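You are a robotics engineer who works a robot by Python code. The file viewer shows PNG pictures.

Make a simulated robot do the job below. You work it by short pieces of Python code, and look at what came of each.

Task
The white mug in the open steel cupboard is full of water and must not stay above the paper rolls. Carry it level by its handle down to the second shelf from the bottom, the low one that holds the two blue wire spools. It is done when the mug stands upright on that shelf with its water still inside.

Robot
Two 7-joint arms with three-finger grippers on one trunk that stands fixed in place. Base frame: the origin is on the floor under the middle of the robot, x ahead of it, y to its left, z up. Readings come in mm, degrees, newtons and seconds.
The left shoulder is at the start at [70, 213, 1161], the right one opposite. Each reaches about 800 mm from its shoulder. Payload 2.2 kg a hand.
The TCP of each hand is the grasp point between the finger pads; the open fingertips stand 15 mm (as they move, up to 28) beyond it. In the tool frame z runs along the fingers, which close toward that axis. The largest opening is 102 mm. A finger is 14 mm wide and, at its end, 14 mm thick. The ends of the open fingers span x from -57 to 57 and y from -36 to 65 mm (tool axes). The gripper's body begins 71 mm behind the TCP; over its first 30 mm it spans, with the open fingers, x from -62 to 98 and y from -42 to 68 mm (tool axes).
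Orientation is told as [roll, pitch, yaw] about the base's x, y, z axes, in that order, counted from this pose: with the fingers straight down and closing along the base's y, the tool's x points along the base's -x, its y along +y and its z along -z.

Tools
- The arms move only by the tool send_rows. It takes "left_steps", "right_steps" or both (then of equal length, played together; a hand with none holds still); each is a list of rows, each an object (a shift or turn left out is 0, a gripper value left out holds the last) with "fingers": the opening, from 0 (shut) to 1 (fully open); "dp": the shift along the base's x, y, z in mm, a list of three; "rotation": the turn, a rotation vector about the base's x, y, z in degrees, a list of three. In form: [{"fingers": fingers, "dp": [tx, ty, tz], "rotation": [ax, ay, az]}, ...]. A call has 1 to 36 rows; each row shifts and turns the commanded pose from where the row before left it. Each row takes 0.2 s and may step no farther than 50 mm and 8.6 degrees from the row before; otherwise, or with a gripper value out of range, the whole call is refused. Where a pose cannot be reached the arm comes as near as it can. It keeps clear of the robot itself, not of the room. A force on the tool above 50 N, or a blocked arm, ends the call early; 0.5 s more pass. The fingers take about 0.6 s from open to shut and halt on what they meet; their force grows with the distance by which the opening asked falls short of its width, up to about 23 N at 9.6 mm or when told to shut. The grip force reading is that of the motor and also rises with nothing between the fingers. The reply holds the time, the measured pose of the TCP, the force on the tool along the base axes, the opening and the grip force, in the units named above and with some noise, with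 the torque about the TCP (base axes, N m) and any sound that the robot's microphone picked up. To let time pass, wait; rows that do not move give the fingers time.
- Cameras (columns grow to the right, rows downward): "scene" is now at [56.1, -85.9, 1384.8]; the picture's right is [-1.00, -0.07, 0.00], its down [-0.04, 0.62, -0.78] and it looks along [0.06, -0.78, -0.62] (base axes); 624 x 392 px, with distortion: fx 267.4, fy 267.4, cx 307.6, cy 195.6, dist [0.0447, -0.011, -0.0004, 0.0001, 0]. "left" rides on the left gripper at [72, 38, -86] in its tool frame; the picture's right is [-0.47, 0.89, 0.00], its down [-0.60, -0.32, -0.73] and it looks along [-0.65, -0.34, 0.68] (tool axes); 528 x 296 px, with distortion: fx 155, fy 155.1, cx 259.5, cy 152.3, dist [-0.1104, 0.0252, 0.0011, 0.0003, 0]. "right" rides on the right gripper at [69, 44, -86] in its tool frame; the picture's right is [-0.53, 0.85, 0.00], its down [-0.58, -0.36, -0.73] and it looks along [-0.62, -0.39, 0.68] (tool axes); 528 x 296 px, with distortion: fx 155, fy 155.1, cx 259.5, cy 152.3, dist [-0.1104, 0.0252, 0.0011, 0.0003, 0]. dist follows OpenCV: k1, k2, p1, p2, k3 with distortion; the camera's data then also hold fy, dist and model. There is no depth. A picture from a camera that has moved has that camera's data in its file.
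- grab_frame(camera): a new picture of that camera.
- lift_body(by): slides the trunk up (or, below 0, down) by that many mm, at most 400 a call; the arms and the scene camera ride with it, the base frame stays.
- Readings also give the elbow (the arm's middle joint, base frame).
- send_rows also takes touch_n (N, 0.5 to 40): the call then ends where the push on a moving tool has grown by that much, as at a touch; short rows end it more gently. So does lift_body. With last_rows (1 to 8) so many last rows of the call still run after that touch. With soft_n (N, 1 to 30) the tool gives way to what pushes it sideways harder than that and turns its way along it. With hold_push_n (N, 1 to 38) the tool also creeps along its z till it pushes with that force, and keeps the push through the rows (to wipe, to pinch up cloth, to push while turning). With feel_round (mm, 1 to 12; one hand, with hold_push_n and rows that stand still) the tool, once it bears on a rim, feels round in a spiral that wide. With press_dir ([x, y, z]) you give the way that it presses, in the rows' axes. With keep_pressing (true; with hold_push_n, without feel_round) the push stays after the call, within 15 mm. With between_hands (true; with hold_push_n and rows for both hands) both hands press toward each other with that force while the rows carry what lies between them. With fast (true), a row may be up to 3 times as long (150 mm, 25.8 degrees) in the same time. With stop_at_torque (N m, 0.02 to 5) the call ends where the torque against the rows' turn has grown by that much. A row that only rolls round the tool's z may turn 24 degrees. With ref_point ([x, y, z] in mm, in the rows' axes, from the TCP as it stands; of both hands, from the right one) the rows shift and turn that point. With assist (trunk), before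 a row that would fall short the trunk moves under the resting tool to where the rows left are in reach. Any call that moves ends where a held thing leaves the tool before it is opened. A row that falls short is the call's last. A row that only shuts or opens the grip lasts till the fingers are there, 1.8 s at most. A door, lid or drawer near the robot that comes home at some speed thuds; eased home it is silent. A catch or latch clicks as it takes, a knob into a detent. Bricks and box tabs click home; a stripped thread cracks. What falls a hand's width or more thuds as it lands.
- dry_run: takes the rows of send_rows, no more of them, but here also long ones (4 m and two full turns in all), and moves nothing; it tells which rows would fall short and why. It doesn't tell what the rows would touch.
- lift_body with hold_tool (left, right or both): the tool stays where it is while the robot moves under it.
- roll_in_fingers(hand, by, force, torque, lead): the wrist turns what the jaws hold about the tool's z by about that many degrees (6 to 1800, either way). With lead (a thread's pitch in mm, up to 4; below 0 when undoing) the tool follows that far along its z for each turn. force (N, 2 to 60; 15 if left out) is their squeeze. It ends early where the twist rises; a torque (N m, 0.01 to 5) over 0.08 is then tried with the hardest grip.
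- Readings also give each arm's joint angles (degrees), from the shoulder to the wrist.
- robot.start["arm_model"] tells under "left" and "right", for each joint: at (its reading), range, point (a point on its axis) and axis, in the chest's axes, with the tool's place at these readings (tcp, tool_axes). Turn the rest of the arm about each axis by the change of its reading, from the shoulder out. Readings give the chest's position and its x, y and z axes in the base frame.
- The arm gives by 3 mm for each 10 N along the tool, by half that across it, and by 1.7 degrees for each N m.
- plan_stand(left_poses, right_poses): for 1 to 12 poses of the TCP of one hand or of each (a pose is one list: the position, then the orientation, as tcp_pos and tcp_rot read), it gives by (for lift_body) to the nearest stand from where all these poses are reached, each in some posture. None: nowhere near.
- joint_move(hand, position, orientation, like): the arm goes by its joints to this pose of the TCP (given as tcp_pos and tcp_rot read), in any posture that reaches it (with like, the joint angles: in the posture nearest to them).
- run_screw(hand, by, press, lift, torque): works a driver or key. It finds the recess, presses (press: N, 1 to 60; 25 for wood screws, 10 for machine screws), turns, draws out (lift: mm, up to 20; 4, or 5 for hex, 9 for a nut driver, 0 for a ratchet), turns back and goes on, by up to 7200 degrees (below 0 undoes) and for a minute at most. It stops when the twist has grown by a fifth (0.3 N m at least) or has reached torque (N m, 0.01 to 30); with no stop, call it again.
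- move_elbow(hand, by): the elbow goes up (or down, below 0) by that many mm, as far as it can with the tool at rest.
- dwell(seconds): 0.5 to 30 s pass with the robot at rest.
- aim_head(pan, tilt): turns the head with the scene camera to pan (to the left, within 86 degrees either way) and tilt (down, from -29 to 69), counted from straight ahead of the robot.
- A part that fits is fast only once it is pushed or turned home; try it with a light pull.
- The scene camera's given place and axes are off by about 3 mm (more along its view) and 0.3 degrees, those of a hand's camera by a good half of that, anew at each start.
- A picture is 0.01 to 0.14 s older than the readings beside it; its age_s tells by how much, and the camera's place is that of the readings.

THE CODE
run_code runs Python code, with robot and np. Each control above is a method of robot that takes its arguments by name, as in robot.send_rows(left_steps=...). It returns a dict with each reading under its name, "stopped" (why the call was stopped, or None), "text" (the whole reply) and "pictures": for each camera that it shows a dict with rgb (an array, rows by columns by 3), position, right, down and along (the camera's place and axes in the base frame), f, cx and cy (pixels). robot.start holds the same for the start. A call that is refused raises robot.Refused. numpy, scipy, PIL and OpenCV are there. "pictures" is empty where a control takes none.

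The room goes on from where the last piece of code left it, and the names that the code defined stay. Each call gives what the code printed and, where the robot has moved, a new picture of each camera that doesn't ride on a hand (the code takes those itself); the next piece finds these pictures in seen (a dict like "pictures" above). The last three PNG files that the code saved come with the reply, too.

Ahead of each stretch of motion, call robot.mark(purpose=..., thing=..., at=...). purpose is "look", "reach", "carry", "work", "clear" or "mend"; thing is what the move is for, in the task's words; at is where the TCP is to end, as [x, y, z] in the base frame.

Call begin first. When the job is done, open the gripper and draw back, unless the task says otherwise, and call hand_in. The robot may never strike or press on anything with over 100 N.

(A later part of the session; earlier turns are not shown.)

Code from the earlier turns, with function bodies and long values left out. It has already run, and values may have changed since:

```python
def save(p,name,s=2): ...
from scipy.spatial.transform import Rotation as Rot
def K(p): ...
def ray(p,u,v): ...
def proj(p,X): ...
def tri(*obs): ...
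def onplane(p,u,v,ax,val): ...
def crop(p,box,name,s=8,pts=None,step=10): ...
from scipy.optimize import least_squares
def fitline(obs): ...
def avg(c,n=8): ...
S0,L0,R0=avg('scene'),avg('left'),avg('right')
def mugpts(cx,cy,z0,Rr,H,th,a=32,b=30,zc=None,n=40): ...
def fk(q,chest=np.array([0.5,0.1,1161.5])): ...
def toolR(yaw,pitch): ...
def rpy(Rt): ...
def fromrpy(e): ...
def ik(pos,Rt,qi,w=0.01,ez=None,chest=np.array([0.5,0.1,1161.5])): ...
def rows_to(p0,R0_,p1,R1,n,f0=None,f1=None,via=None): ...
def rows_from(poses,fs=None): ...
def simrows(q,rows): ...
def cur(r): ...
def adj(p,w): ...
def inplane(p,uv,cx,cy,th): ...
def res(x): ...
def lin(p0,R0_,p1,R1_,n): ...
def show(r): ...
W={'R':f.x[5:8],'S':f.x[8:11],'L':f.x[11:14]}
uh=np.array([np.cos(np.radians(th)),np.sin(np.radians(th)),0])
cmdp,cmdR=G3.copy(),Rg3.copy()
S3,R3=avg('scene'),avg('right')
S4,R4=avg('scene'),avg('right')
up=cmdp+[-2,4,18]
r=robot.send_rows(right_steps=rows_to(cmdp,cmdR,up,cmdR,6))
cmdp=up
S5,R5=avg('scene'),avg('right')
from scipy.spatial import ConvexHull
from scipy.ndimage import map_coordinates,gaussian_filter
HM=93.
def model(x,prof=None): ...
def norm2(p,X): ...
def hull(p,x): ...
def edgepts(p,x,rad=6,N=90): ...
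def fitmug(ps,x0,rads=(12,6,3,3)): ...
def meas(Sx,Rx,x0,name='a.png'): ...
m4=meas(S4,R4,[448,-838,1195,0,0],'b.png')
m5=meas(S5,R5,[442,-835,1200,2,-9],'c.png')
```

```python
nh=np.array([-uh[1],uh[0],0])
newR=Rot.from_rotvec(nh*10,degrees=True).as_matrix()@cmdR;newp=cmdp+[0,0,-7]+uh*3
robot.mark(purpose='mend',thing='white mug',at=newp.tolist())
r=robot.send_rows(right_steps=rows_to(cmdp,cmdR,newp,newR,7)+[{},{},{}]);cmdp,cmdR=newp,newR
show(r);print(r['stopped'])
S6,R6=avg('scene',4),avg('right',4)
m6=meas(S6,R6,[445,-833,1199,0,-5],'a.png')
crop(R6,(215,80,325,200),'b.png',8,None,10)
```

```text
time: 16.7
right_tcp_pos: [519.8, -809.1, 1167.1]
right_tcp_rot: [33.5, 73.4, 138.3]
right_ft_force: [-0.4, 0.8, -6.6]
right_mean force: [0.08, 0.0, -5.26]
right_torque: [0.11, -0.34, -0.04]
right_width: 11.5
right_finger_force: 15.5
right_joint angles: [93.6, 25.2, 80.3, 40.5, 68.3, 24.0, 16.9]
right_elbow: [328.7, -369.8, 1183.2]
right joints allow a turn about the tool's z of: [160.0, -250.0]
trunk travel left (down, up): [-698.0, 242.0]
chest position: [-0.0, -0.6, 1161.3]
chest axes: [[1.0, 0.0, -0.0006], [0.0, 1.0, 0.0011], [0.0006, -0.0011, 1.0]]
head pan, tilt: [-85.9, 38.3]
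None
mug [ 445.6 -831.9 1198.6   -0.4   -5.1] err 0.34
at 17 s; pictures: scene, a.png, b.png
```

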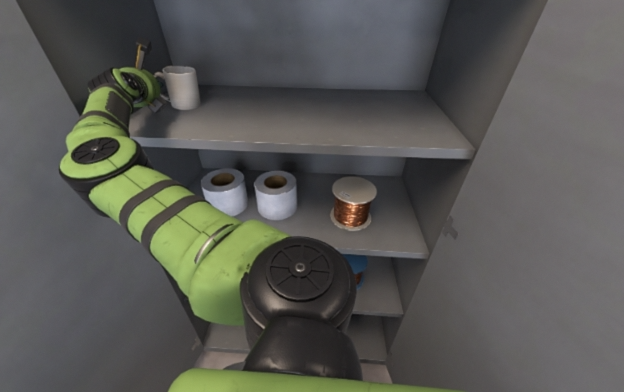

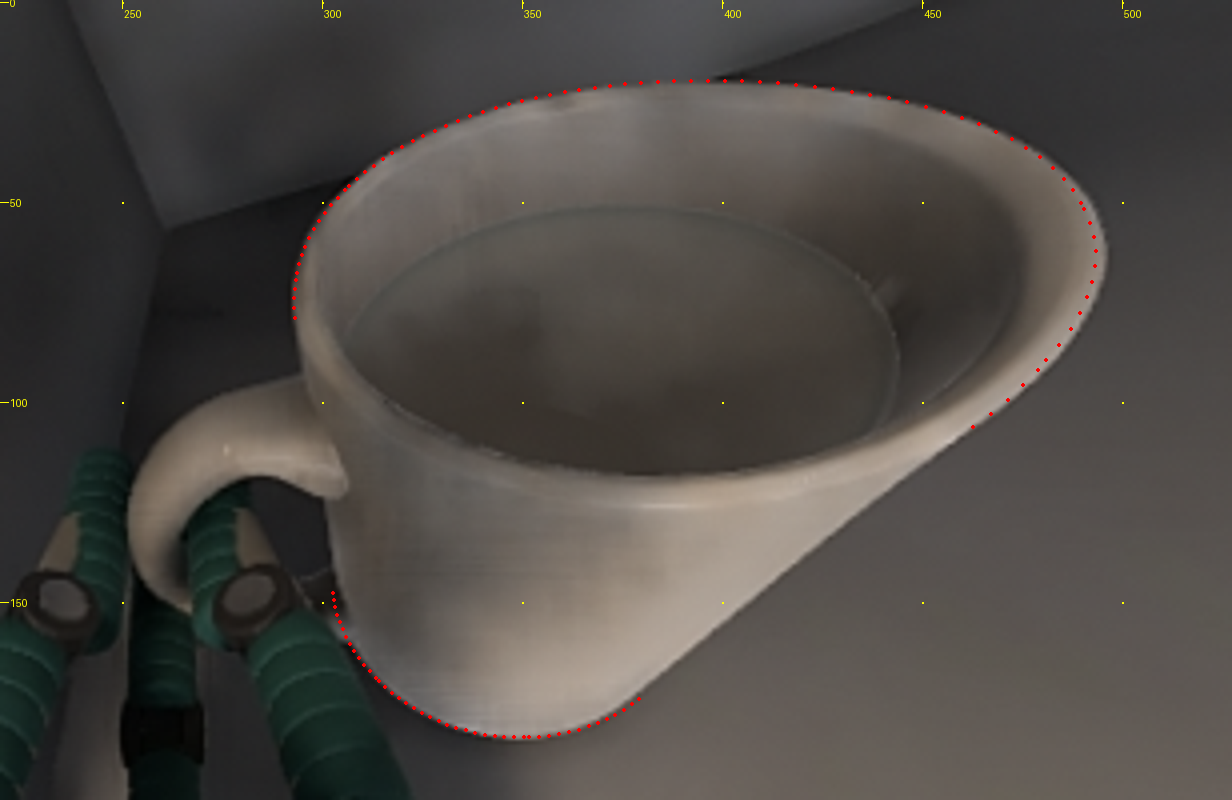

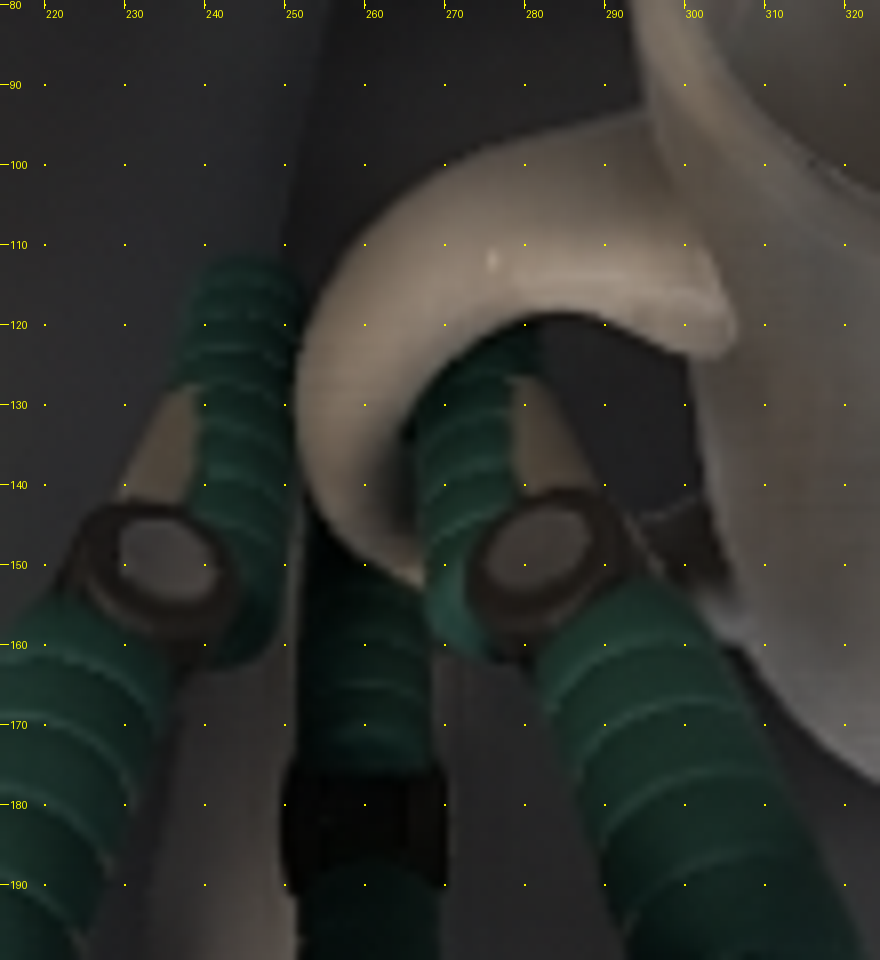

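```python
def intool(m,p):
    # mug pose relative to hand camera
    B=np.c_[p['right'],p['down'],p['along']]
    return B.T@(m[:3]-p['position']),B.T@Rot.from_rotvec([m[3],m[4],0],degrees=True).apply([0,0,1])
def predict(rel,p):
    B=np.c_[p['right'],p['down'],p['along']];a=B@rel[1]
    return np.r_[p['position']+B@rel[0],np.degrees(-a[1]),np.degrees(a[0])]
rel=intool(m6,R6)
def check(scene=True):
    global rel,Sx,Rx
    Sx,Rx=avg('scene',3),avg('right',3)
    x0=predict(rel,Rx);m=meas(Sx if scene else None,Rx,x0,'a.png');print('change in grip',m-x0);rel=intool(m,Rx);return m
newR=Rot.from_rotvec(nh*6,degrees=True).as_matrix()@cmdR;newp=cmdp+[0,2,6]
robot.mark(purpose='carry',thing='white mug',at=[490,-750,460])
r=robot.send_rows(right_steps=rows_to(cmdp,cmdR,newp,newR,6)+[{},{},{}]);cmdp,cmdR=newp,newR
show(r);print(r['stopped'])
m7=check()
```

```text
time: 19.1
right_tcp_pos: [518.6, -807.6, 1172.8]
right_tcp_rot: [49.8, 68.8, 153.8]
right_ft_force: [0.7, 0.1, -6.4]
right_mean force: [-0.13, 0.12, -5.56]
right_torque: [0.09, -0.37, -0.01]
right_width: 11.5
right_finger_force: 15.9
right_joint angles: [93.4, 25.0, 77.9, 39.7, 65.6, 26.2, 14.7]
right_elbow: [331.4, -367.5, 1182.2]
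right joints allow a turn about the tool's z of: [160.0, -240.0]
trunk travel left (down, up): [-698.0, 242.0]
chest position: [-0.0, -0.7, 1161.3]
chest axes: [[1.0, 0.0, -0.0006], [0.0, 1.0, 0.0011], [0.0006, -0.0011, 1.0]]
head pan, tilt: [-85.9, 38.3]
None
mug [ 449.2 -827.8 1214.1   -1.9    0.2] err 0.39
change in grip [-1.2 -0.5 -1.1  0.4 -1.1]
at 19 s; pictures: scene, a.png
```

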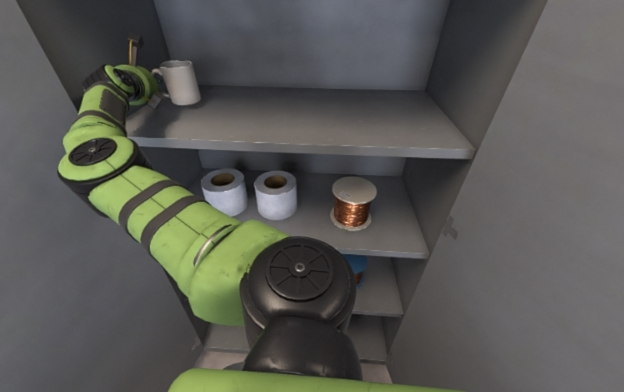

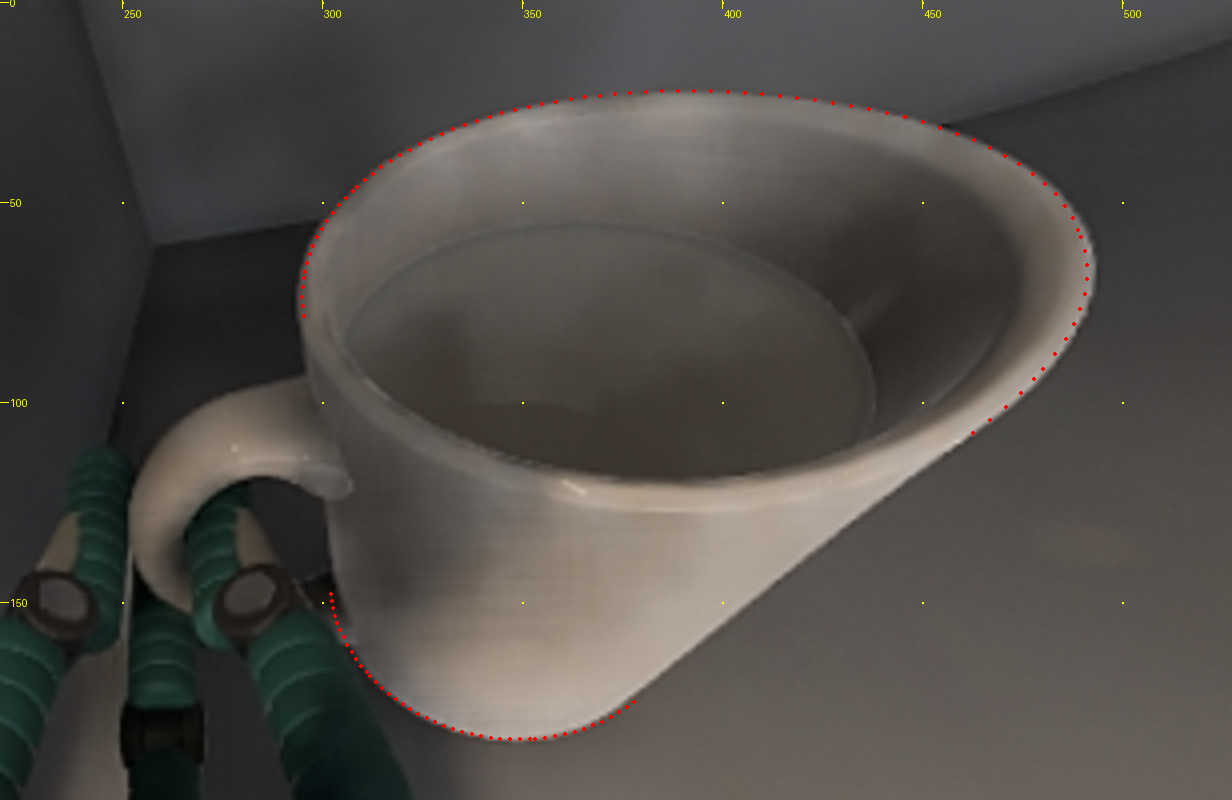

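```python
r=robot.dwell(seconds=2.5);show(r)
m8=check()
qc=np.array(r['right_joint angles'])
def yawed(Rm,a): return Rot.from_rotvec([0,0,a],degrees=True).as_matrix()@Rm
for tx,ty,dy in[(490,-530,0),(490,-540,-8),(460,-545,-12),(490,-550,-16)]:
    T=np.array([tx,ty,cmdp[2]]);RT=yawed(cmdR,dy)
    rows=rows_to(cmdp,cmdR,T,RT,20)
    print(tx,ty,dy,'mug',T+yawed(m8[:3]-cmdp,dy),robot.dry_run(right_steps=rows)['text']);simrows(qc,rows)
```

```text
time: 21.6
right_tcp_pos: [518.6, -807.4, 1172.3]
right_tcp_rot: [49.8, 68.8, 153.8]
right_ft_force: [-0.4, -0.7, -5.7]
right_mean force: [-0.01, 0.12, -5.66]
right_torque: [0.09, -0.36, -0.03]
right_width: 11.5
right_finger_force: 15.8
right_joint angles: [93.3, 24.9, 78.0, 39.9, 65.6, 26.1, 14.6]
right_elbow: [331.4, -367.5, 1182.2]
trunk travel left (down, up): [-698.0, 242.0]
chest position: [-0.0, -0.7, 1161.3]
chest axes: [[1.0, 0.0, -0.0006], [0.0, 1.0, 0.0011], [0.0006, -0.0011, 1.0]]
head pan, tilt: [-85.9, 38.3]
mug [ 449.2 -828.5 1212.8   -1.8    0.3] err 0.33
change in grip [-0.2 -0.1 -0.1  0.1 -0.1]
490 -530 0 mug [ 420.5 -552.5 1212.8] every row is in reach
    3 [95.  15.9 83.6 53.8 68.1 21.8  4.9] [ 351.3 -323.5 1189.3] 0.0
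    7 [99.6  0.2 90.9 75.2 71.2 15.2 -7. ] [ 367.9 -242.9 1211.1] 0.0
    11 [101.3 -15.6  92.8  92.1  72.   13.4  -9.2] [ 363.2 -159.6 1218.5] 0.0
    15 [121.9 -23.  118.8 102.1 -53.2  11.8 102.8] [ 321.9 -118.5 1301.5] 0.1
    19 [130.7 -23.  130.7 105.4 -69.5  21.1 115. ] [ 299.6 -115.4 1334. ] 0.0
490 -540 -8 mug [ 418.1 -552.6 1212.8] every row is in reach
    3 [94.  16.5 81.7 52.5 67.3 23.4  7.9] [ 350.6 -326.3 1185.3] 0.0
    7 [94.6  1.5 84.1 71.8 68.2 21.5  3. ] [ 370.  -249.7 1188.6] 0.0
    11 [ 92.  -13.3  81.   86.6  66.   24.8   6.3] [ 370.2 -171.6 1176.5] 0.0
    15 [ 83.7 -23.   69.9  94.8  68.3  34.7   9.1] [ 358.  -120.2 1139.6] 0.0
    19 [ 73.4 -23.   55.5  97.3  76.3  46.3   7.6] [ 350.1 -117.1 1095.2] 0.0
460 -545 -12 mug [ 387.4 -552.6 1212.8] every row is in reach
    3 [94.  16.4 81.8 53.1 67.2 23.4  7.8] [ 350.8 -325.6 1185.2] 0.0
    7 [94.5  1.3 83.9 73.2 68.1 21.7  3.2] [ 370.2 -248.5 1187.9] 0.0
    11 [ 91.6 -13.5  80.5  89.   65.5  25.3   6.8] [ 370.1 -170.4 1174.6] 0.0
    15 [ 82.4 -23.   68.5  98.2  68.2  36.1   9. ] [ 357.4 -119.9 1133.7] 0.0
    19 [ 72.3 -23.   54.8 101.1  75.3  47.4   7.5] [ 348.8 -117.  1090.1] 0.0
490 -550 -16 mug [ 417.  -552.5 1212.8] every row is in reach
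    3 [93.2 17.2 80.  51.  66.4 25.  10.9] [ 349.6 -329.4 1181.8] 0.0
    7 [91.3  3.3 79.  68.  65.4 27.  11.2] [ 369.8 -258.8 1173.7] 0.0
    11 [87.2 -9.7 73.9 80.3 61.2 33.9 17.5] [ 372.4 -189.3 1154.5] 0.0
    15 [ 83.4 -19.   68.6  86.5  55.9  41.8  24. ] [ 363.6 -140.2 1138. ] 0.0
    19 [ 81.9 -22.6  66.4  88.2  53.4  45.5  26.8] [ 357.9 -121.8 1132. ] 0.0
at 22 s; pictures: scene, a.png
```

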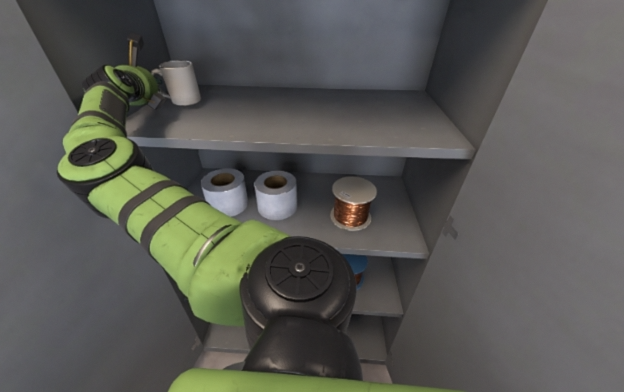

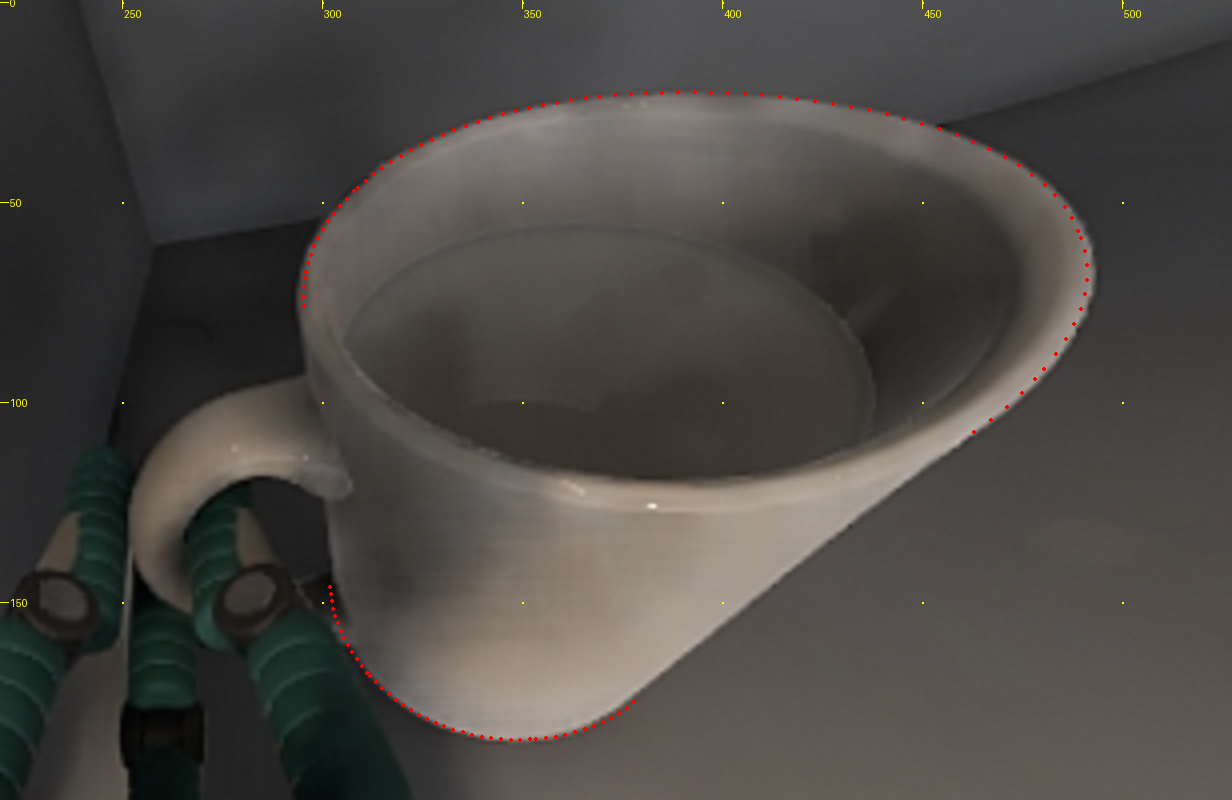

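```python
def smooth(p0,R0_,p1,R1_,n,via=None,f0=None,f1=None):
    t=np.linspace(0,1,n+1);s=t**3*(10-15*t+6*t*t)
    rv=Rot.from_matrix(R1_@R0_.T).as_rotvec();p0=np.array(p0,float);p1=np.array(p1,float)
    c=(p0+p1)/2 if via is None else np.array(via,float)
    return rows_from([((1-a)**2*p0+2*a*(1-a)*c+a*a*p1,Rot.from_rotvec(rv*a).as_matrix()@R0_) for a in s],None if f1 is None else f0+(f1-f0)*s)
T=np.array([470,-556,cmdp[2]+4]);RT=yawed(Rot.from_rotvec([1,0,0],degrees=True).as_matrix()@cmdR,-16)
rows=smooth(cmdp,cmdR,T,RT,22)
d=robot.dry_run(right_steps=rows)['text'];print(d)
if d.startswith('every'):
    r=robot.send_rows(right_steps=rows);cmdp,cmdR=T,RT
    show(r);print(r['stopped'])
    m9=check();save(Rx,'b.png',2)
```

```text
every row is in reach
time: 27.2
right_tcp_pos: [468.8, -555.9, 1178.2]
right_tcp_rot: [46.6, 68.2, 135.0]
right_ft_force: [-0.3, 0.4, -5.4]
right_torque: [-0.01, -0.38, 0.0]
right_width: 12.2
right_finger_force: 16.7
right_joint angles: [84.1, -23.6, 68.2, 93.3, 56.1, 42.8, 21.2]
right_elbow: [356.5, -114.5, 1142.4]
right joints allow a turn about the tool's z of: [160.0, -190.0]
trunk travel left (down, up): [-698.0, 242.0]
chest position: [-0.1, -0.3, 1161.3]
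chest axes: [[1.0, 0.0, -0.0005], [0.0, 1.0, 0.0007], [0.0005, -0.0007, 1.0]]
head pan, tilt: [-85.9, 38.3]
None
mug [ 395.2 -556.4 1216.6   -0.3   -0.8] err 0.34
change in grip [-0.6  0.8 -0.3 -0.  -1.2]
at 27 s; pictures: scene, a.png, b.png
```

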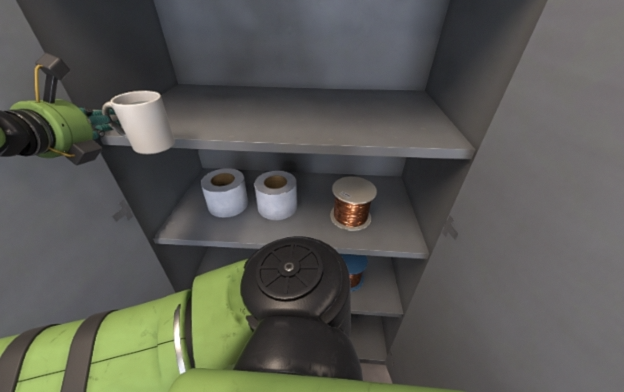

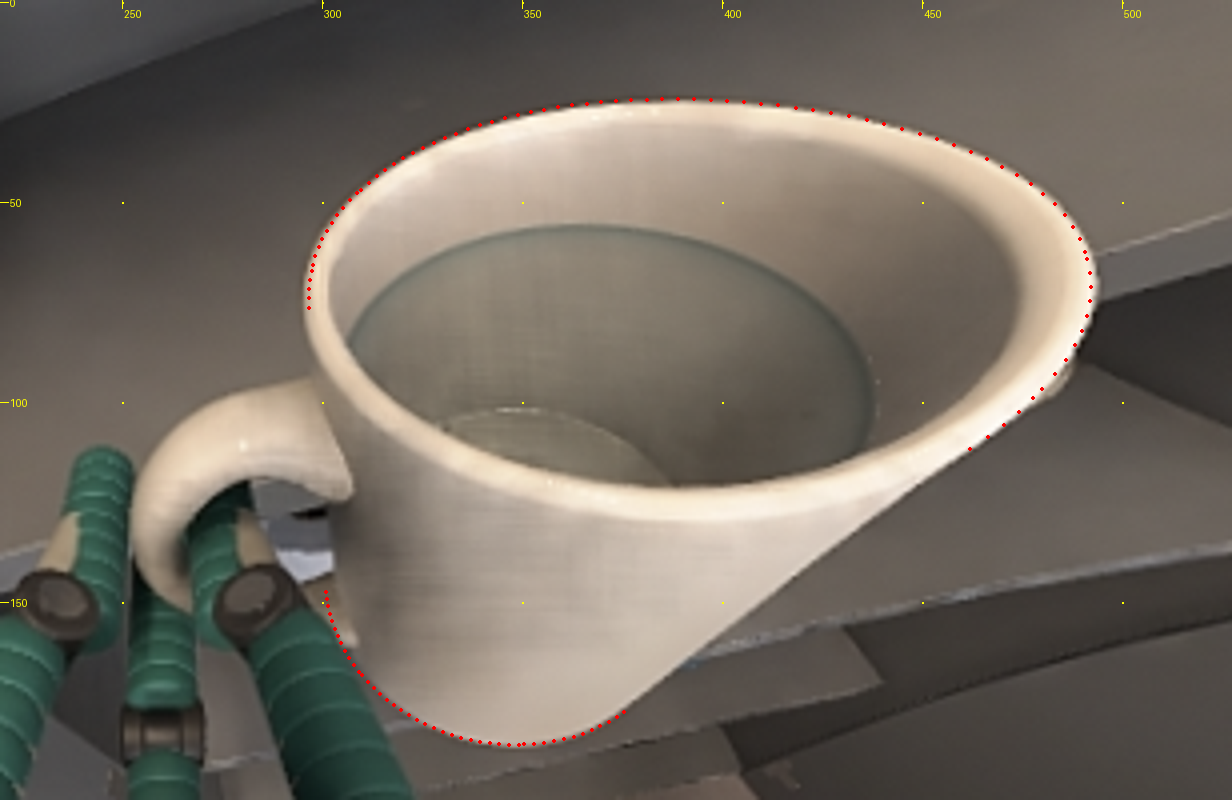

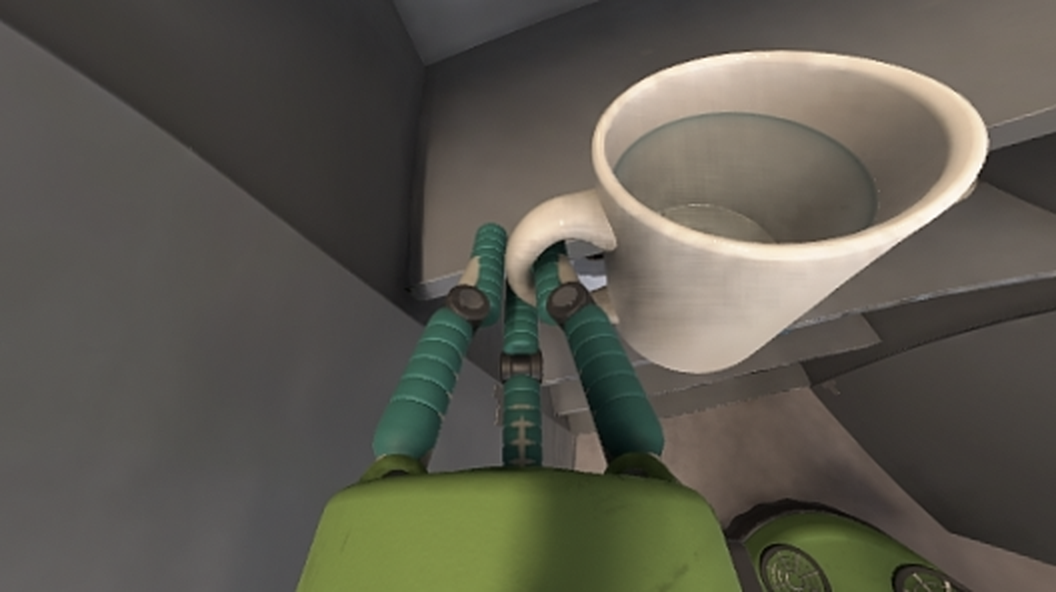

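```python
robot.mark(purpose='carry',thing='white mug',at=[470,-760,460])
r=robot.lift_body(by=-400,touch_n=10)
show(r);print(r['stopped'])
m10=check();save(Rx,'b.png',2);Lx=avg('left',2);save(Lx,'c.png',2)
S10,R10=Sx,Rx
```

```text
time: 52.8
right_tcp_pos: [468.6, -556.5, 777.7]
right_tcp_rot: [46.6, 68.2, 134.9]
right_ft_force: [-1.2, 0.0, -6.0]
right_torque: [0.01, -0.37, 0.0]
right_width: 12.2
right_finger_force: 16.8
right_joint angles: [83.8, -23.6, 67.8, 93.3, 56.5, 43.1, 20.9]
right_elbow: [356.9, -118.0, 739.1]
trunk travel left (down, up): [-298.0, 642.0]
chest position: [0.5, -0.5, 760.7]
chest axes: [[1.0, 0.0, -0.0006], [0.0, 1.0, 0.0008], [0.0006, -0.0008, 1.0]]
head pan, tilt: [-85.9, 38.3]
None
mug [ 395.2 -557.1  817.3   -0.4   -1.1] err 0.22
change in grip [-0.2 -0.3 -0.6 -0.  -0.3]
at 53 s; pictures: scene, a.png, b.png, c.png
```

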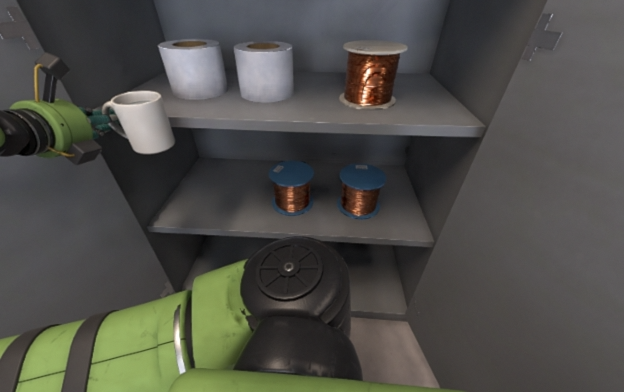

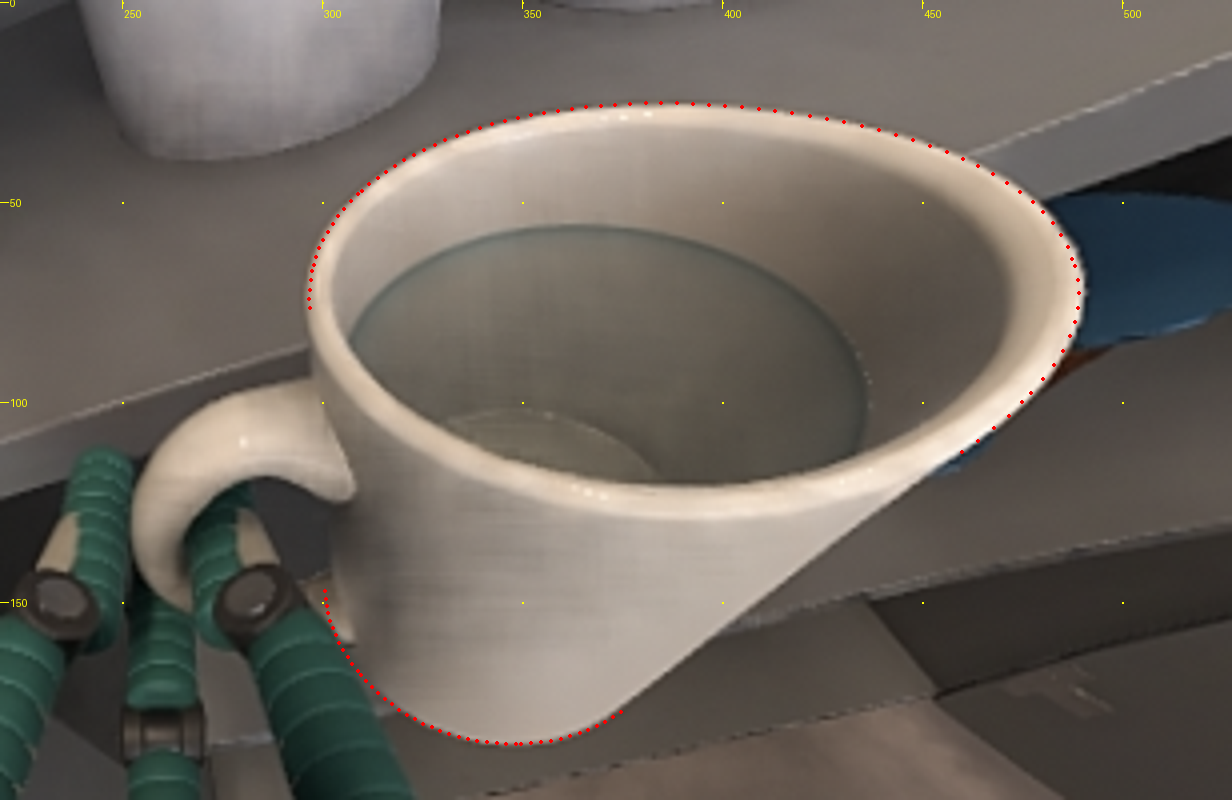

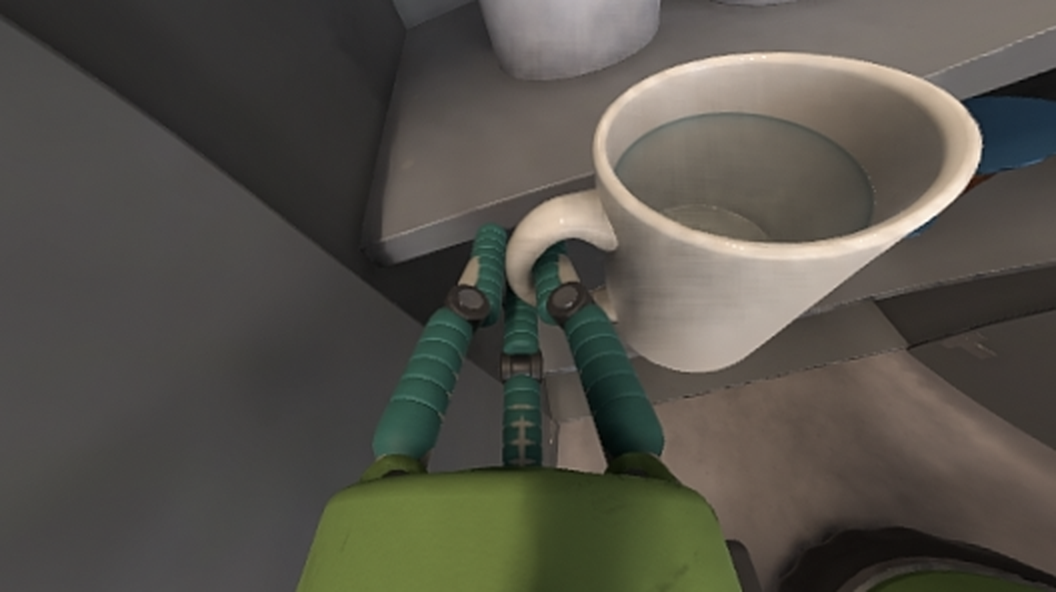

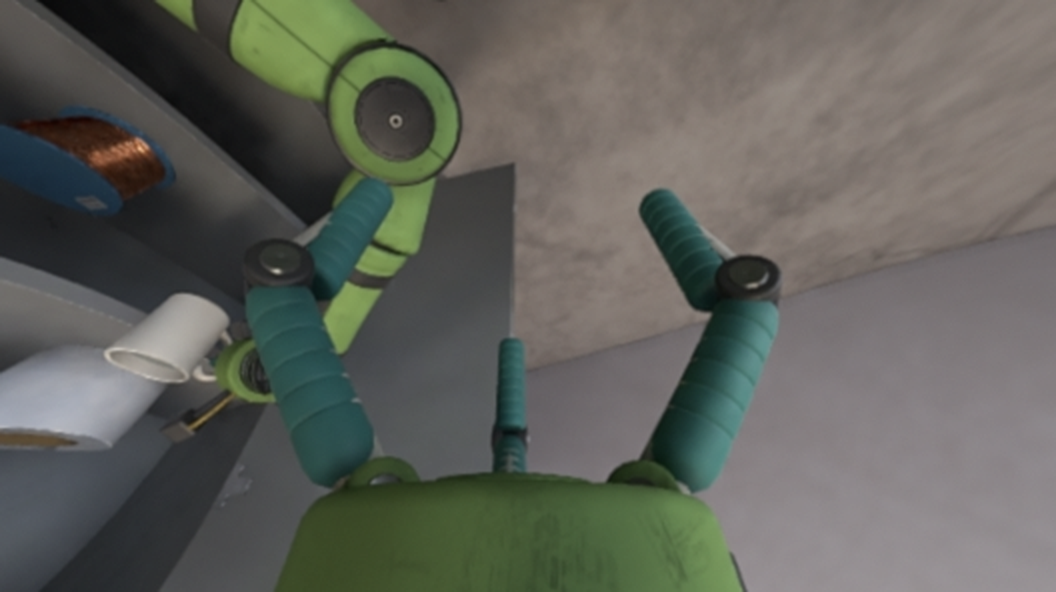

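```python
print('target shelf corner',tri((S10,434,241.5),(S0,402,313.5)), onplane(S10,148,227,1,-631),onplane(S10,434,241.5,1,-631))
r=robot.lift_body(by=-285,touch_n=10)
show(r);print(r['stopped'])
m11=check();save(Rx,'b.png',2);save(Sx,'c.png',2)
S11,R11=Sx,Rx
```

```text
target shelf corner (array([-262. , -630.7,  408.6]), [2.2, 2.2]) [ 575.  -631.   405.6] [-264.7 -631.   407.1]
time: 71.1
right_tcp_pos: [469.0, -555.8, 492.5]
right_tcp_rot: [46.6, 68.2, 134.9]
right_ft_force: [0.6, -0.9, -6.4]
right_torque: [-0.03, -0.39, -0.01]
right_width: 12.2
right_finger_force: 16.8
right_joint angles: [83.7, -23.5, 67.8, 93.2, 56.4, 43.2, 21.1]
right_elbow: [356.3, -117.8, 455.9]
trunk travel left (down, up): [-13.0, 927.0]
chest position: [0.1, -0.3, 476.8]
chest axes: [[1.0, 0.0, -0.0005], [0.0, 1.0, 0.0008], [0.0005, -0.0008, 1.0]]
head pan, tilt: [-85.9, 38.3]
None
mug [ 394.8 -557.9  532.3   -0.5   -0.9] err 0.27
change in grip [ 0.2 -0.  -0.3 -0.2  0.2]
at 71 s; pictures: scene, a.png, b.png, c.png
```

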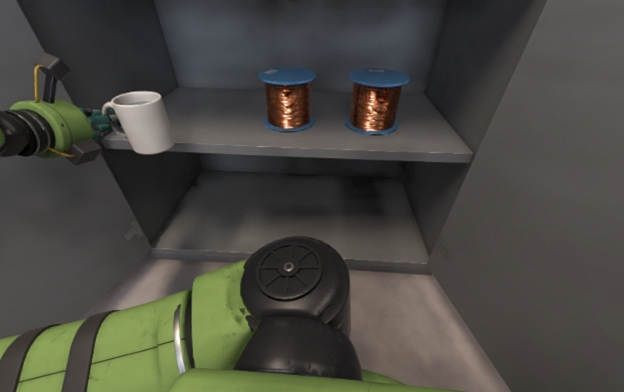

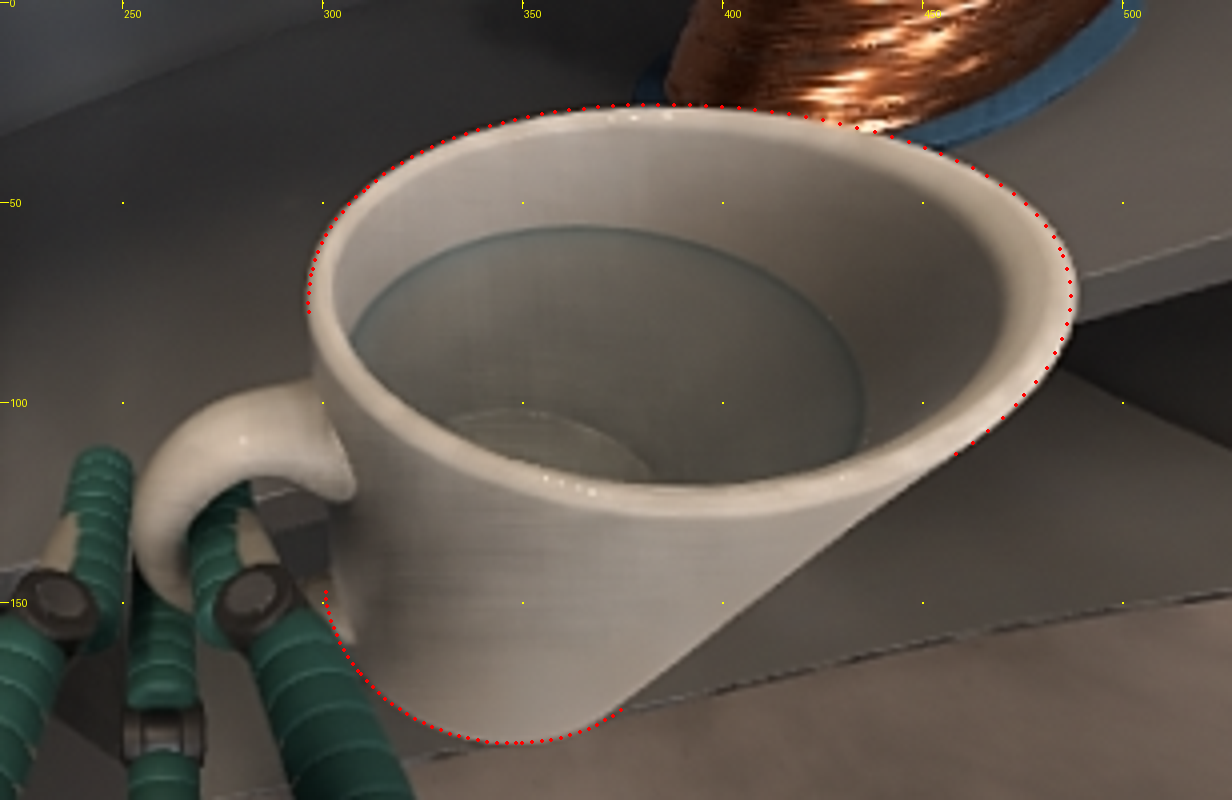

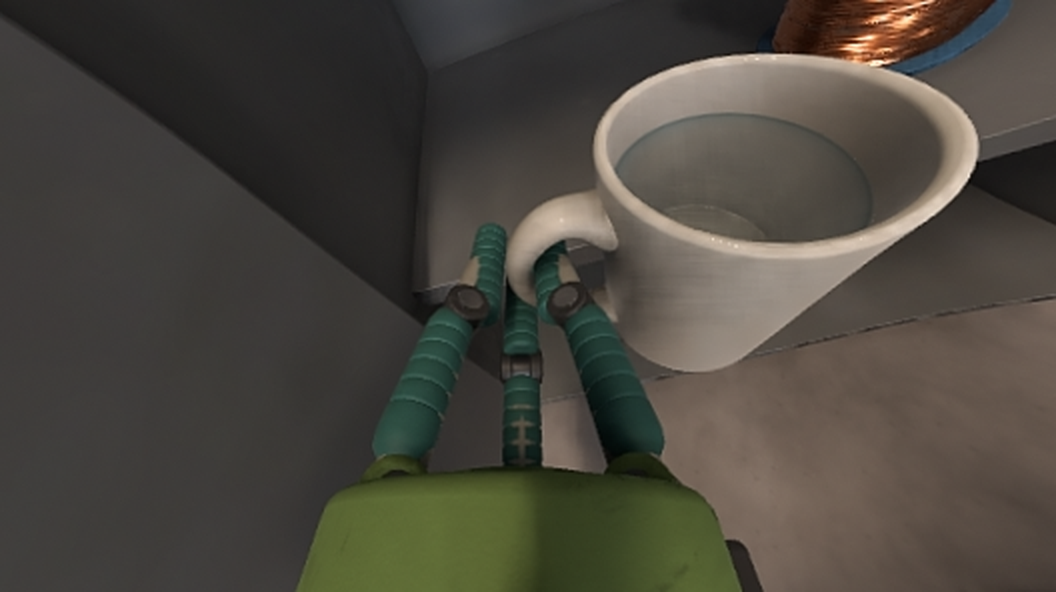

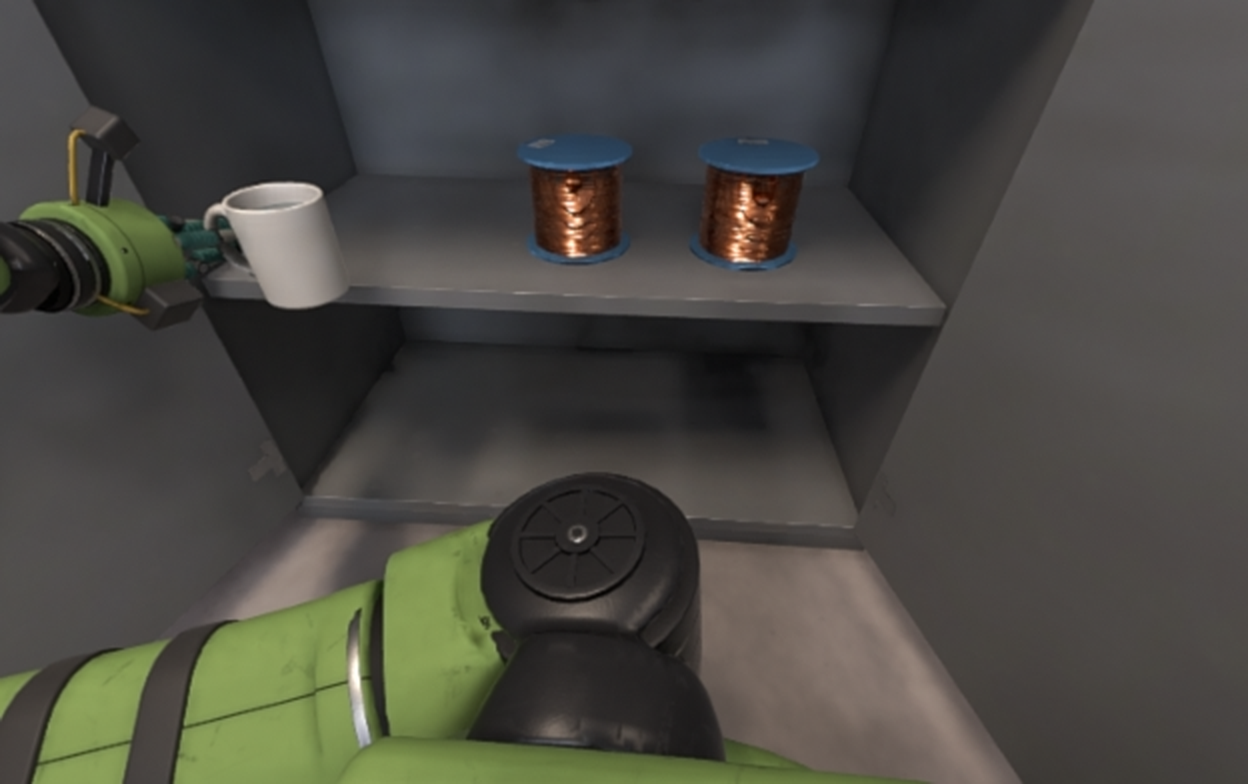

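```python
print(onplane(S11,472,152.7,1,-629),onplane(S0,474,148.5,1,-629))
cmdp=cmdp+[0,0,-685]
T=np.array([460,-765,cmdp[2]-19]);RT=Rot.from_rotvec([0,.5,0],degrees=True).as_matrix()@cmdR
rows=smooth(cmdp,cmdR,T,RT,20,via=[463,-720,cmdp[2]])
d=robot.dry_run(right_steps=rows+[{'dp':[0,0,-15]}])['text'];print(d)
if d.startswith('every'):
    robot.mark(purpose='carry',thing='white mug',at=[460,-765,461])
    r=robot.send_rows(right_steps=rows);cmdp,cmdR=T,RT
    show(r);print(r['stopped'])
    m12=check()
    if r['stopped'] is None and np.hypot(*m12[3:])<3:
        r=robot.send_rows(right_steps=[{'dp':[0,0,-1.5]}]*11,touch_n=3)
        show(r);print(r['stopped'])
        m13=check();save(Rx,'b.png',2);crop(Sx,(110,35,250,135),'c.png',8)
```

```text
[-262.  -629.   408.4] [-262.8 -629.  1102.9]
every row is in reach
time: 75.2
right_tcp_pos: [458.7, -764.1, 472.5]
right_tcp_rot: [47.3, 67.7, 135.5]
right_ft_force: [0.2, -0.2, -5.8]
right_torque: [0.03, -0.4, 0.01]
right_width: 12.2
right_finger_force: 16.7
right_joint angles: [84.0, 14.6, 68.2, 59.0, 69.0, 39.4, 21.5]
right_elbow: [354.5, -313.5, 458.1]
right joints allow a turn about the tool's z of: [150.0, -260.0]
trunk travel left (down, up): [-13.0, 927.0]
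chest position: [-0.7, -0.4, 476.4]
chest axes: [[1.0, 0.0, -0.0006], [0.0, 1.0, 0.0011], [0.0006, -0.0011, 1.0]]
head pan, tilt: [-85.9, 38.3]
None
mug [ 385.3 -767.   510.7   -0.6   -0.5] err 0.28
change in grip [-0.2 -0.3 -0.3  0.1  0. ]
time: 78.4
right_tcp_pos: [459.0, -764.7, 463.2]
right_tcp_rot: [47.8, 67.7, 135.9]
right_ft_force: [-0.6, 0.2, -3.0]
right_torque: [-0.03, -0.27, 0.0]
right_width: 12.2
right_finger_force: 16.8
right_joint angles: [82.7, 14.6, 68.6, 59.0, 69.1, 39.0, 22.4]
right_elbow: [353.2, -315.8, 446.0]
right joints allow a turn about the tool's z of: [150.0, -260.0]
trunk travel left (down, up): [-13.0, 927.0]
chest position: [-0.8, -0.2, 476.4]
chest axes: [[1.0, 0.0, -0.0002], [0.0, 1.0, 0.0005], [0.0002, -0.0005, 1.0]]
head pan, tilt: [-85.9, 38.3]
stopped in row 11 (right hand): the force on the tool changed by as much as was asked; the commanded pose now lies on the row's line, as far along as the tool got
stopped in row 11 (right hand): the force on the tool changed by as much as was asked; the commanded pose now lies on the row's line, as far along as the tool got
mug [ 386.4 -766.4  503.    -0.6    0.2] err 0.33
change in grip [ 0.2 -0.1  0.2 -0.1  0.3]
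at 78 s; pictures: scene, a.png, b.png, c.png
```

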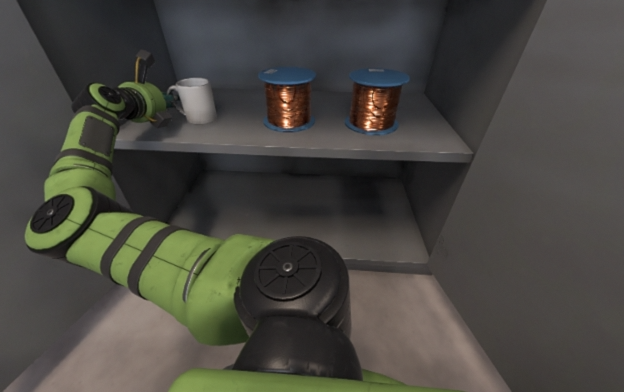

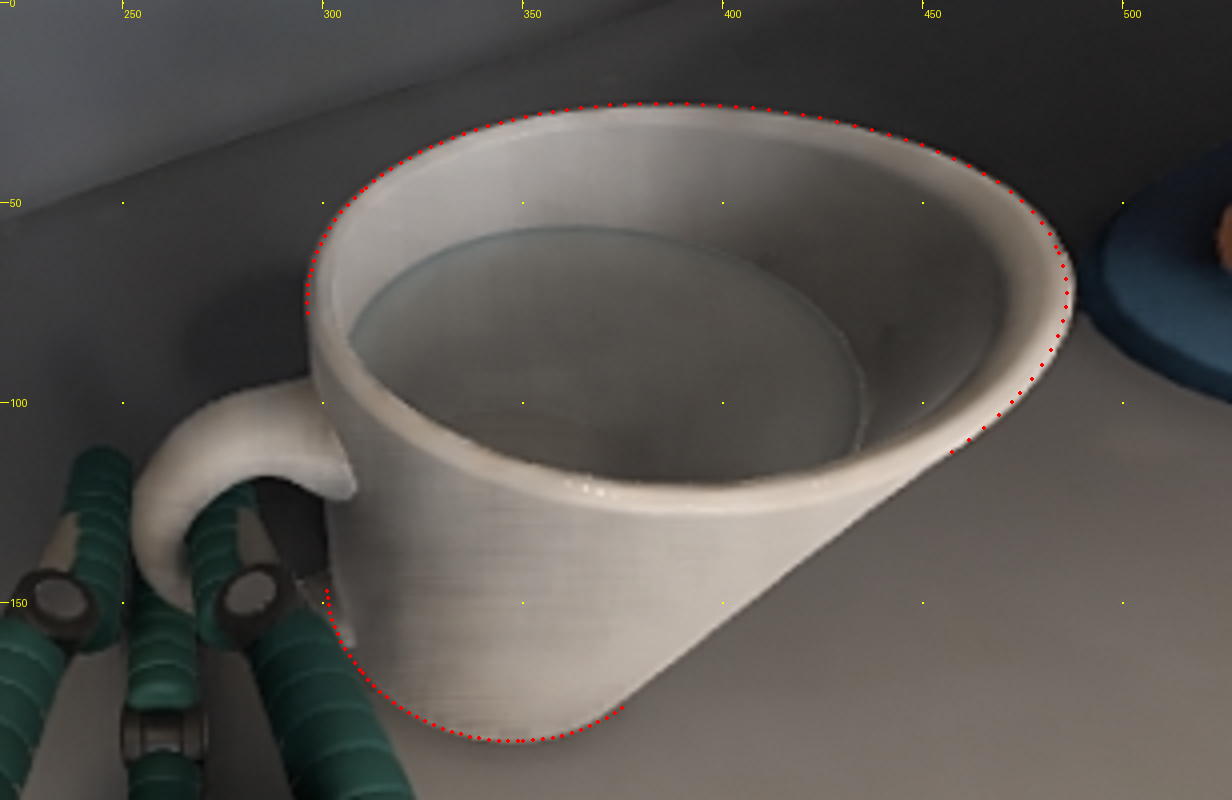

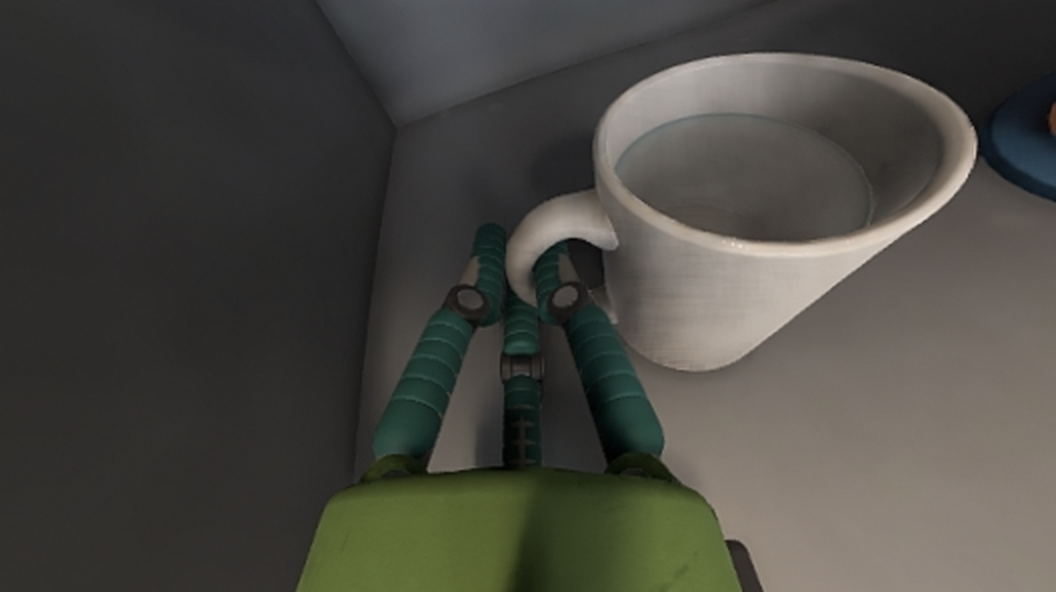

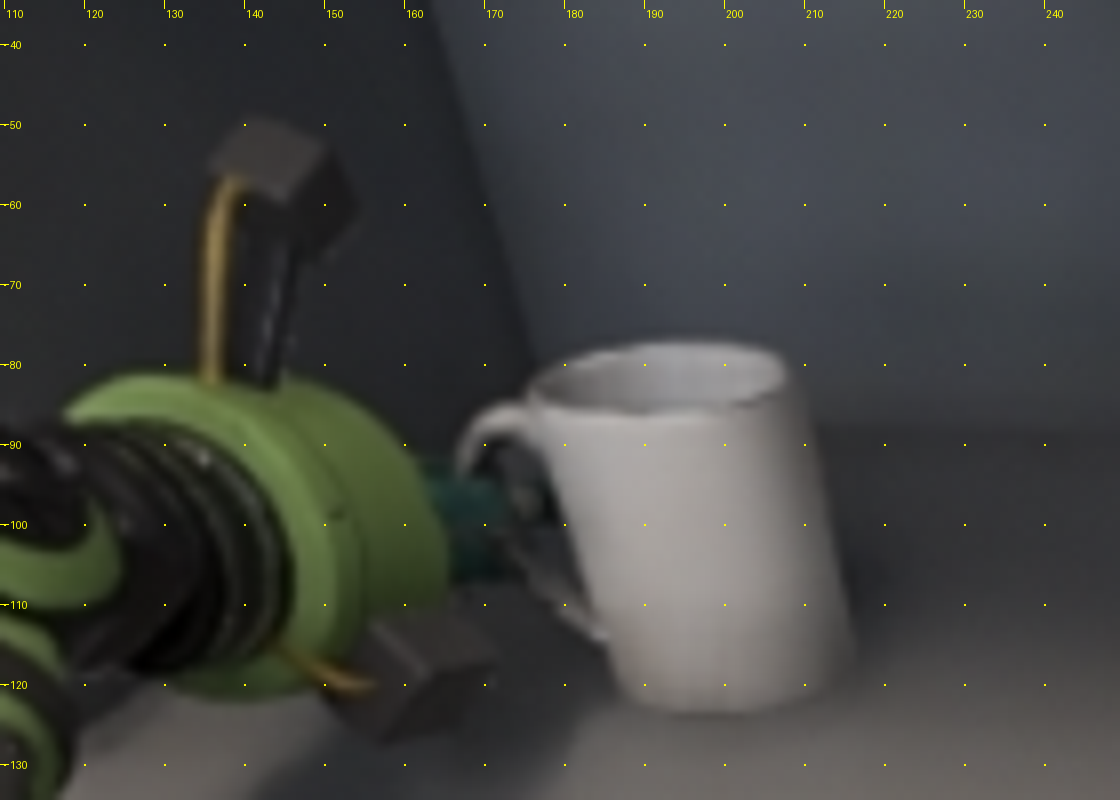

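```python
pc,Rc=cur(r)
out=pc-Rc[:,2]*185
robot.mark(purpose='clear',thing='white mug',at=out.tolist())
r=robot.send_rows(right_steps=[{'dp':[0,0,-.7]},{'fingers':.18},{'fingers':.26},{}])
show(r);print(r['stopped'])
m14=check();crop(Rx,(210,80,330,200),'b.png',8)
```

```text
time: 80.4
right_tcp_pos: [459.8, -766.3, 462.2]
right_tcp_rot: [47.7, 67.9, 136.1]
right_ft_force: [0.3, -0.2, -0.2]
right_mean force: [0.1, 0.16, 0.13]
right_torque: [0.03, 0.02, -0.01]
right_width: 24.2
right_finger_force: 0.1
right_joint angles: [82.6, 14.6, 68.4, 58.8, 69.0, 39.0, 22.8]
right_elbow: [351.3, -314.6, 448.8]
right joints allow a turn about the tool's z of: [150.0, -260.0]
trunk travel left (down, up): [-13.0, 927.0]
chest position: [-0.9, -0.0, 476.4]
chest axes: [[1.0, 0.0, 0.0], [0.0, 1.0, 0.0], [0.0, 0.0, 1.0]]
head pan, tilt: [-85.9, 38.3]
None
mug [ 385.3 -766.   502.4   -0.6   -0.3] err 0.35
change in grip [-1.3 -0.2  0.2  0.1 -0.3]
at 80 s; pictures: scene, a.png, b.png
```

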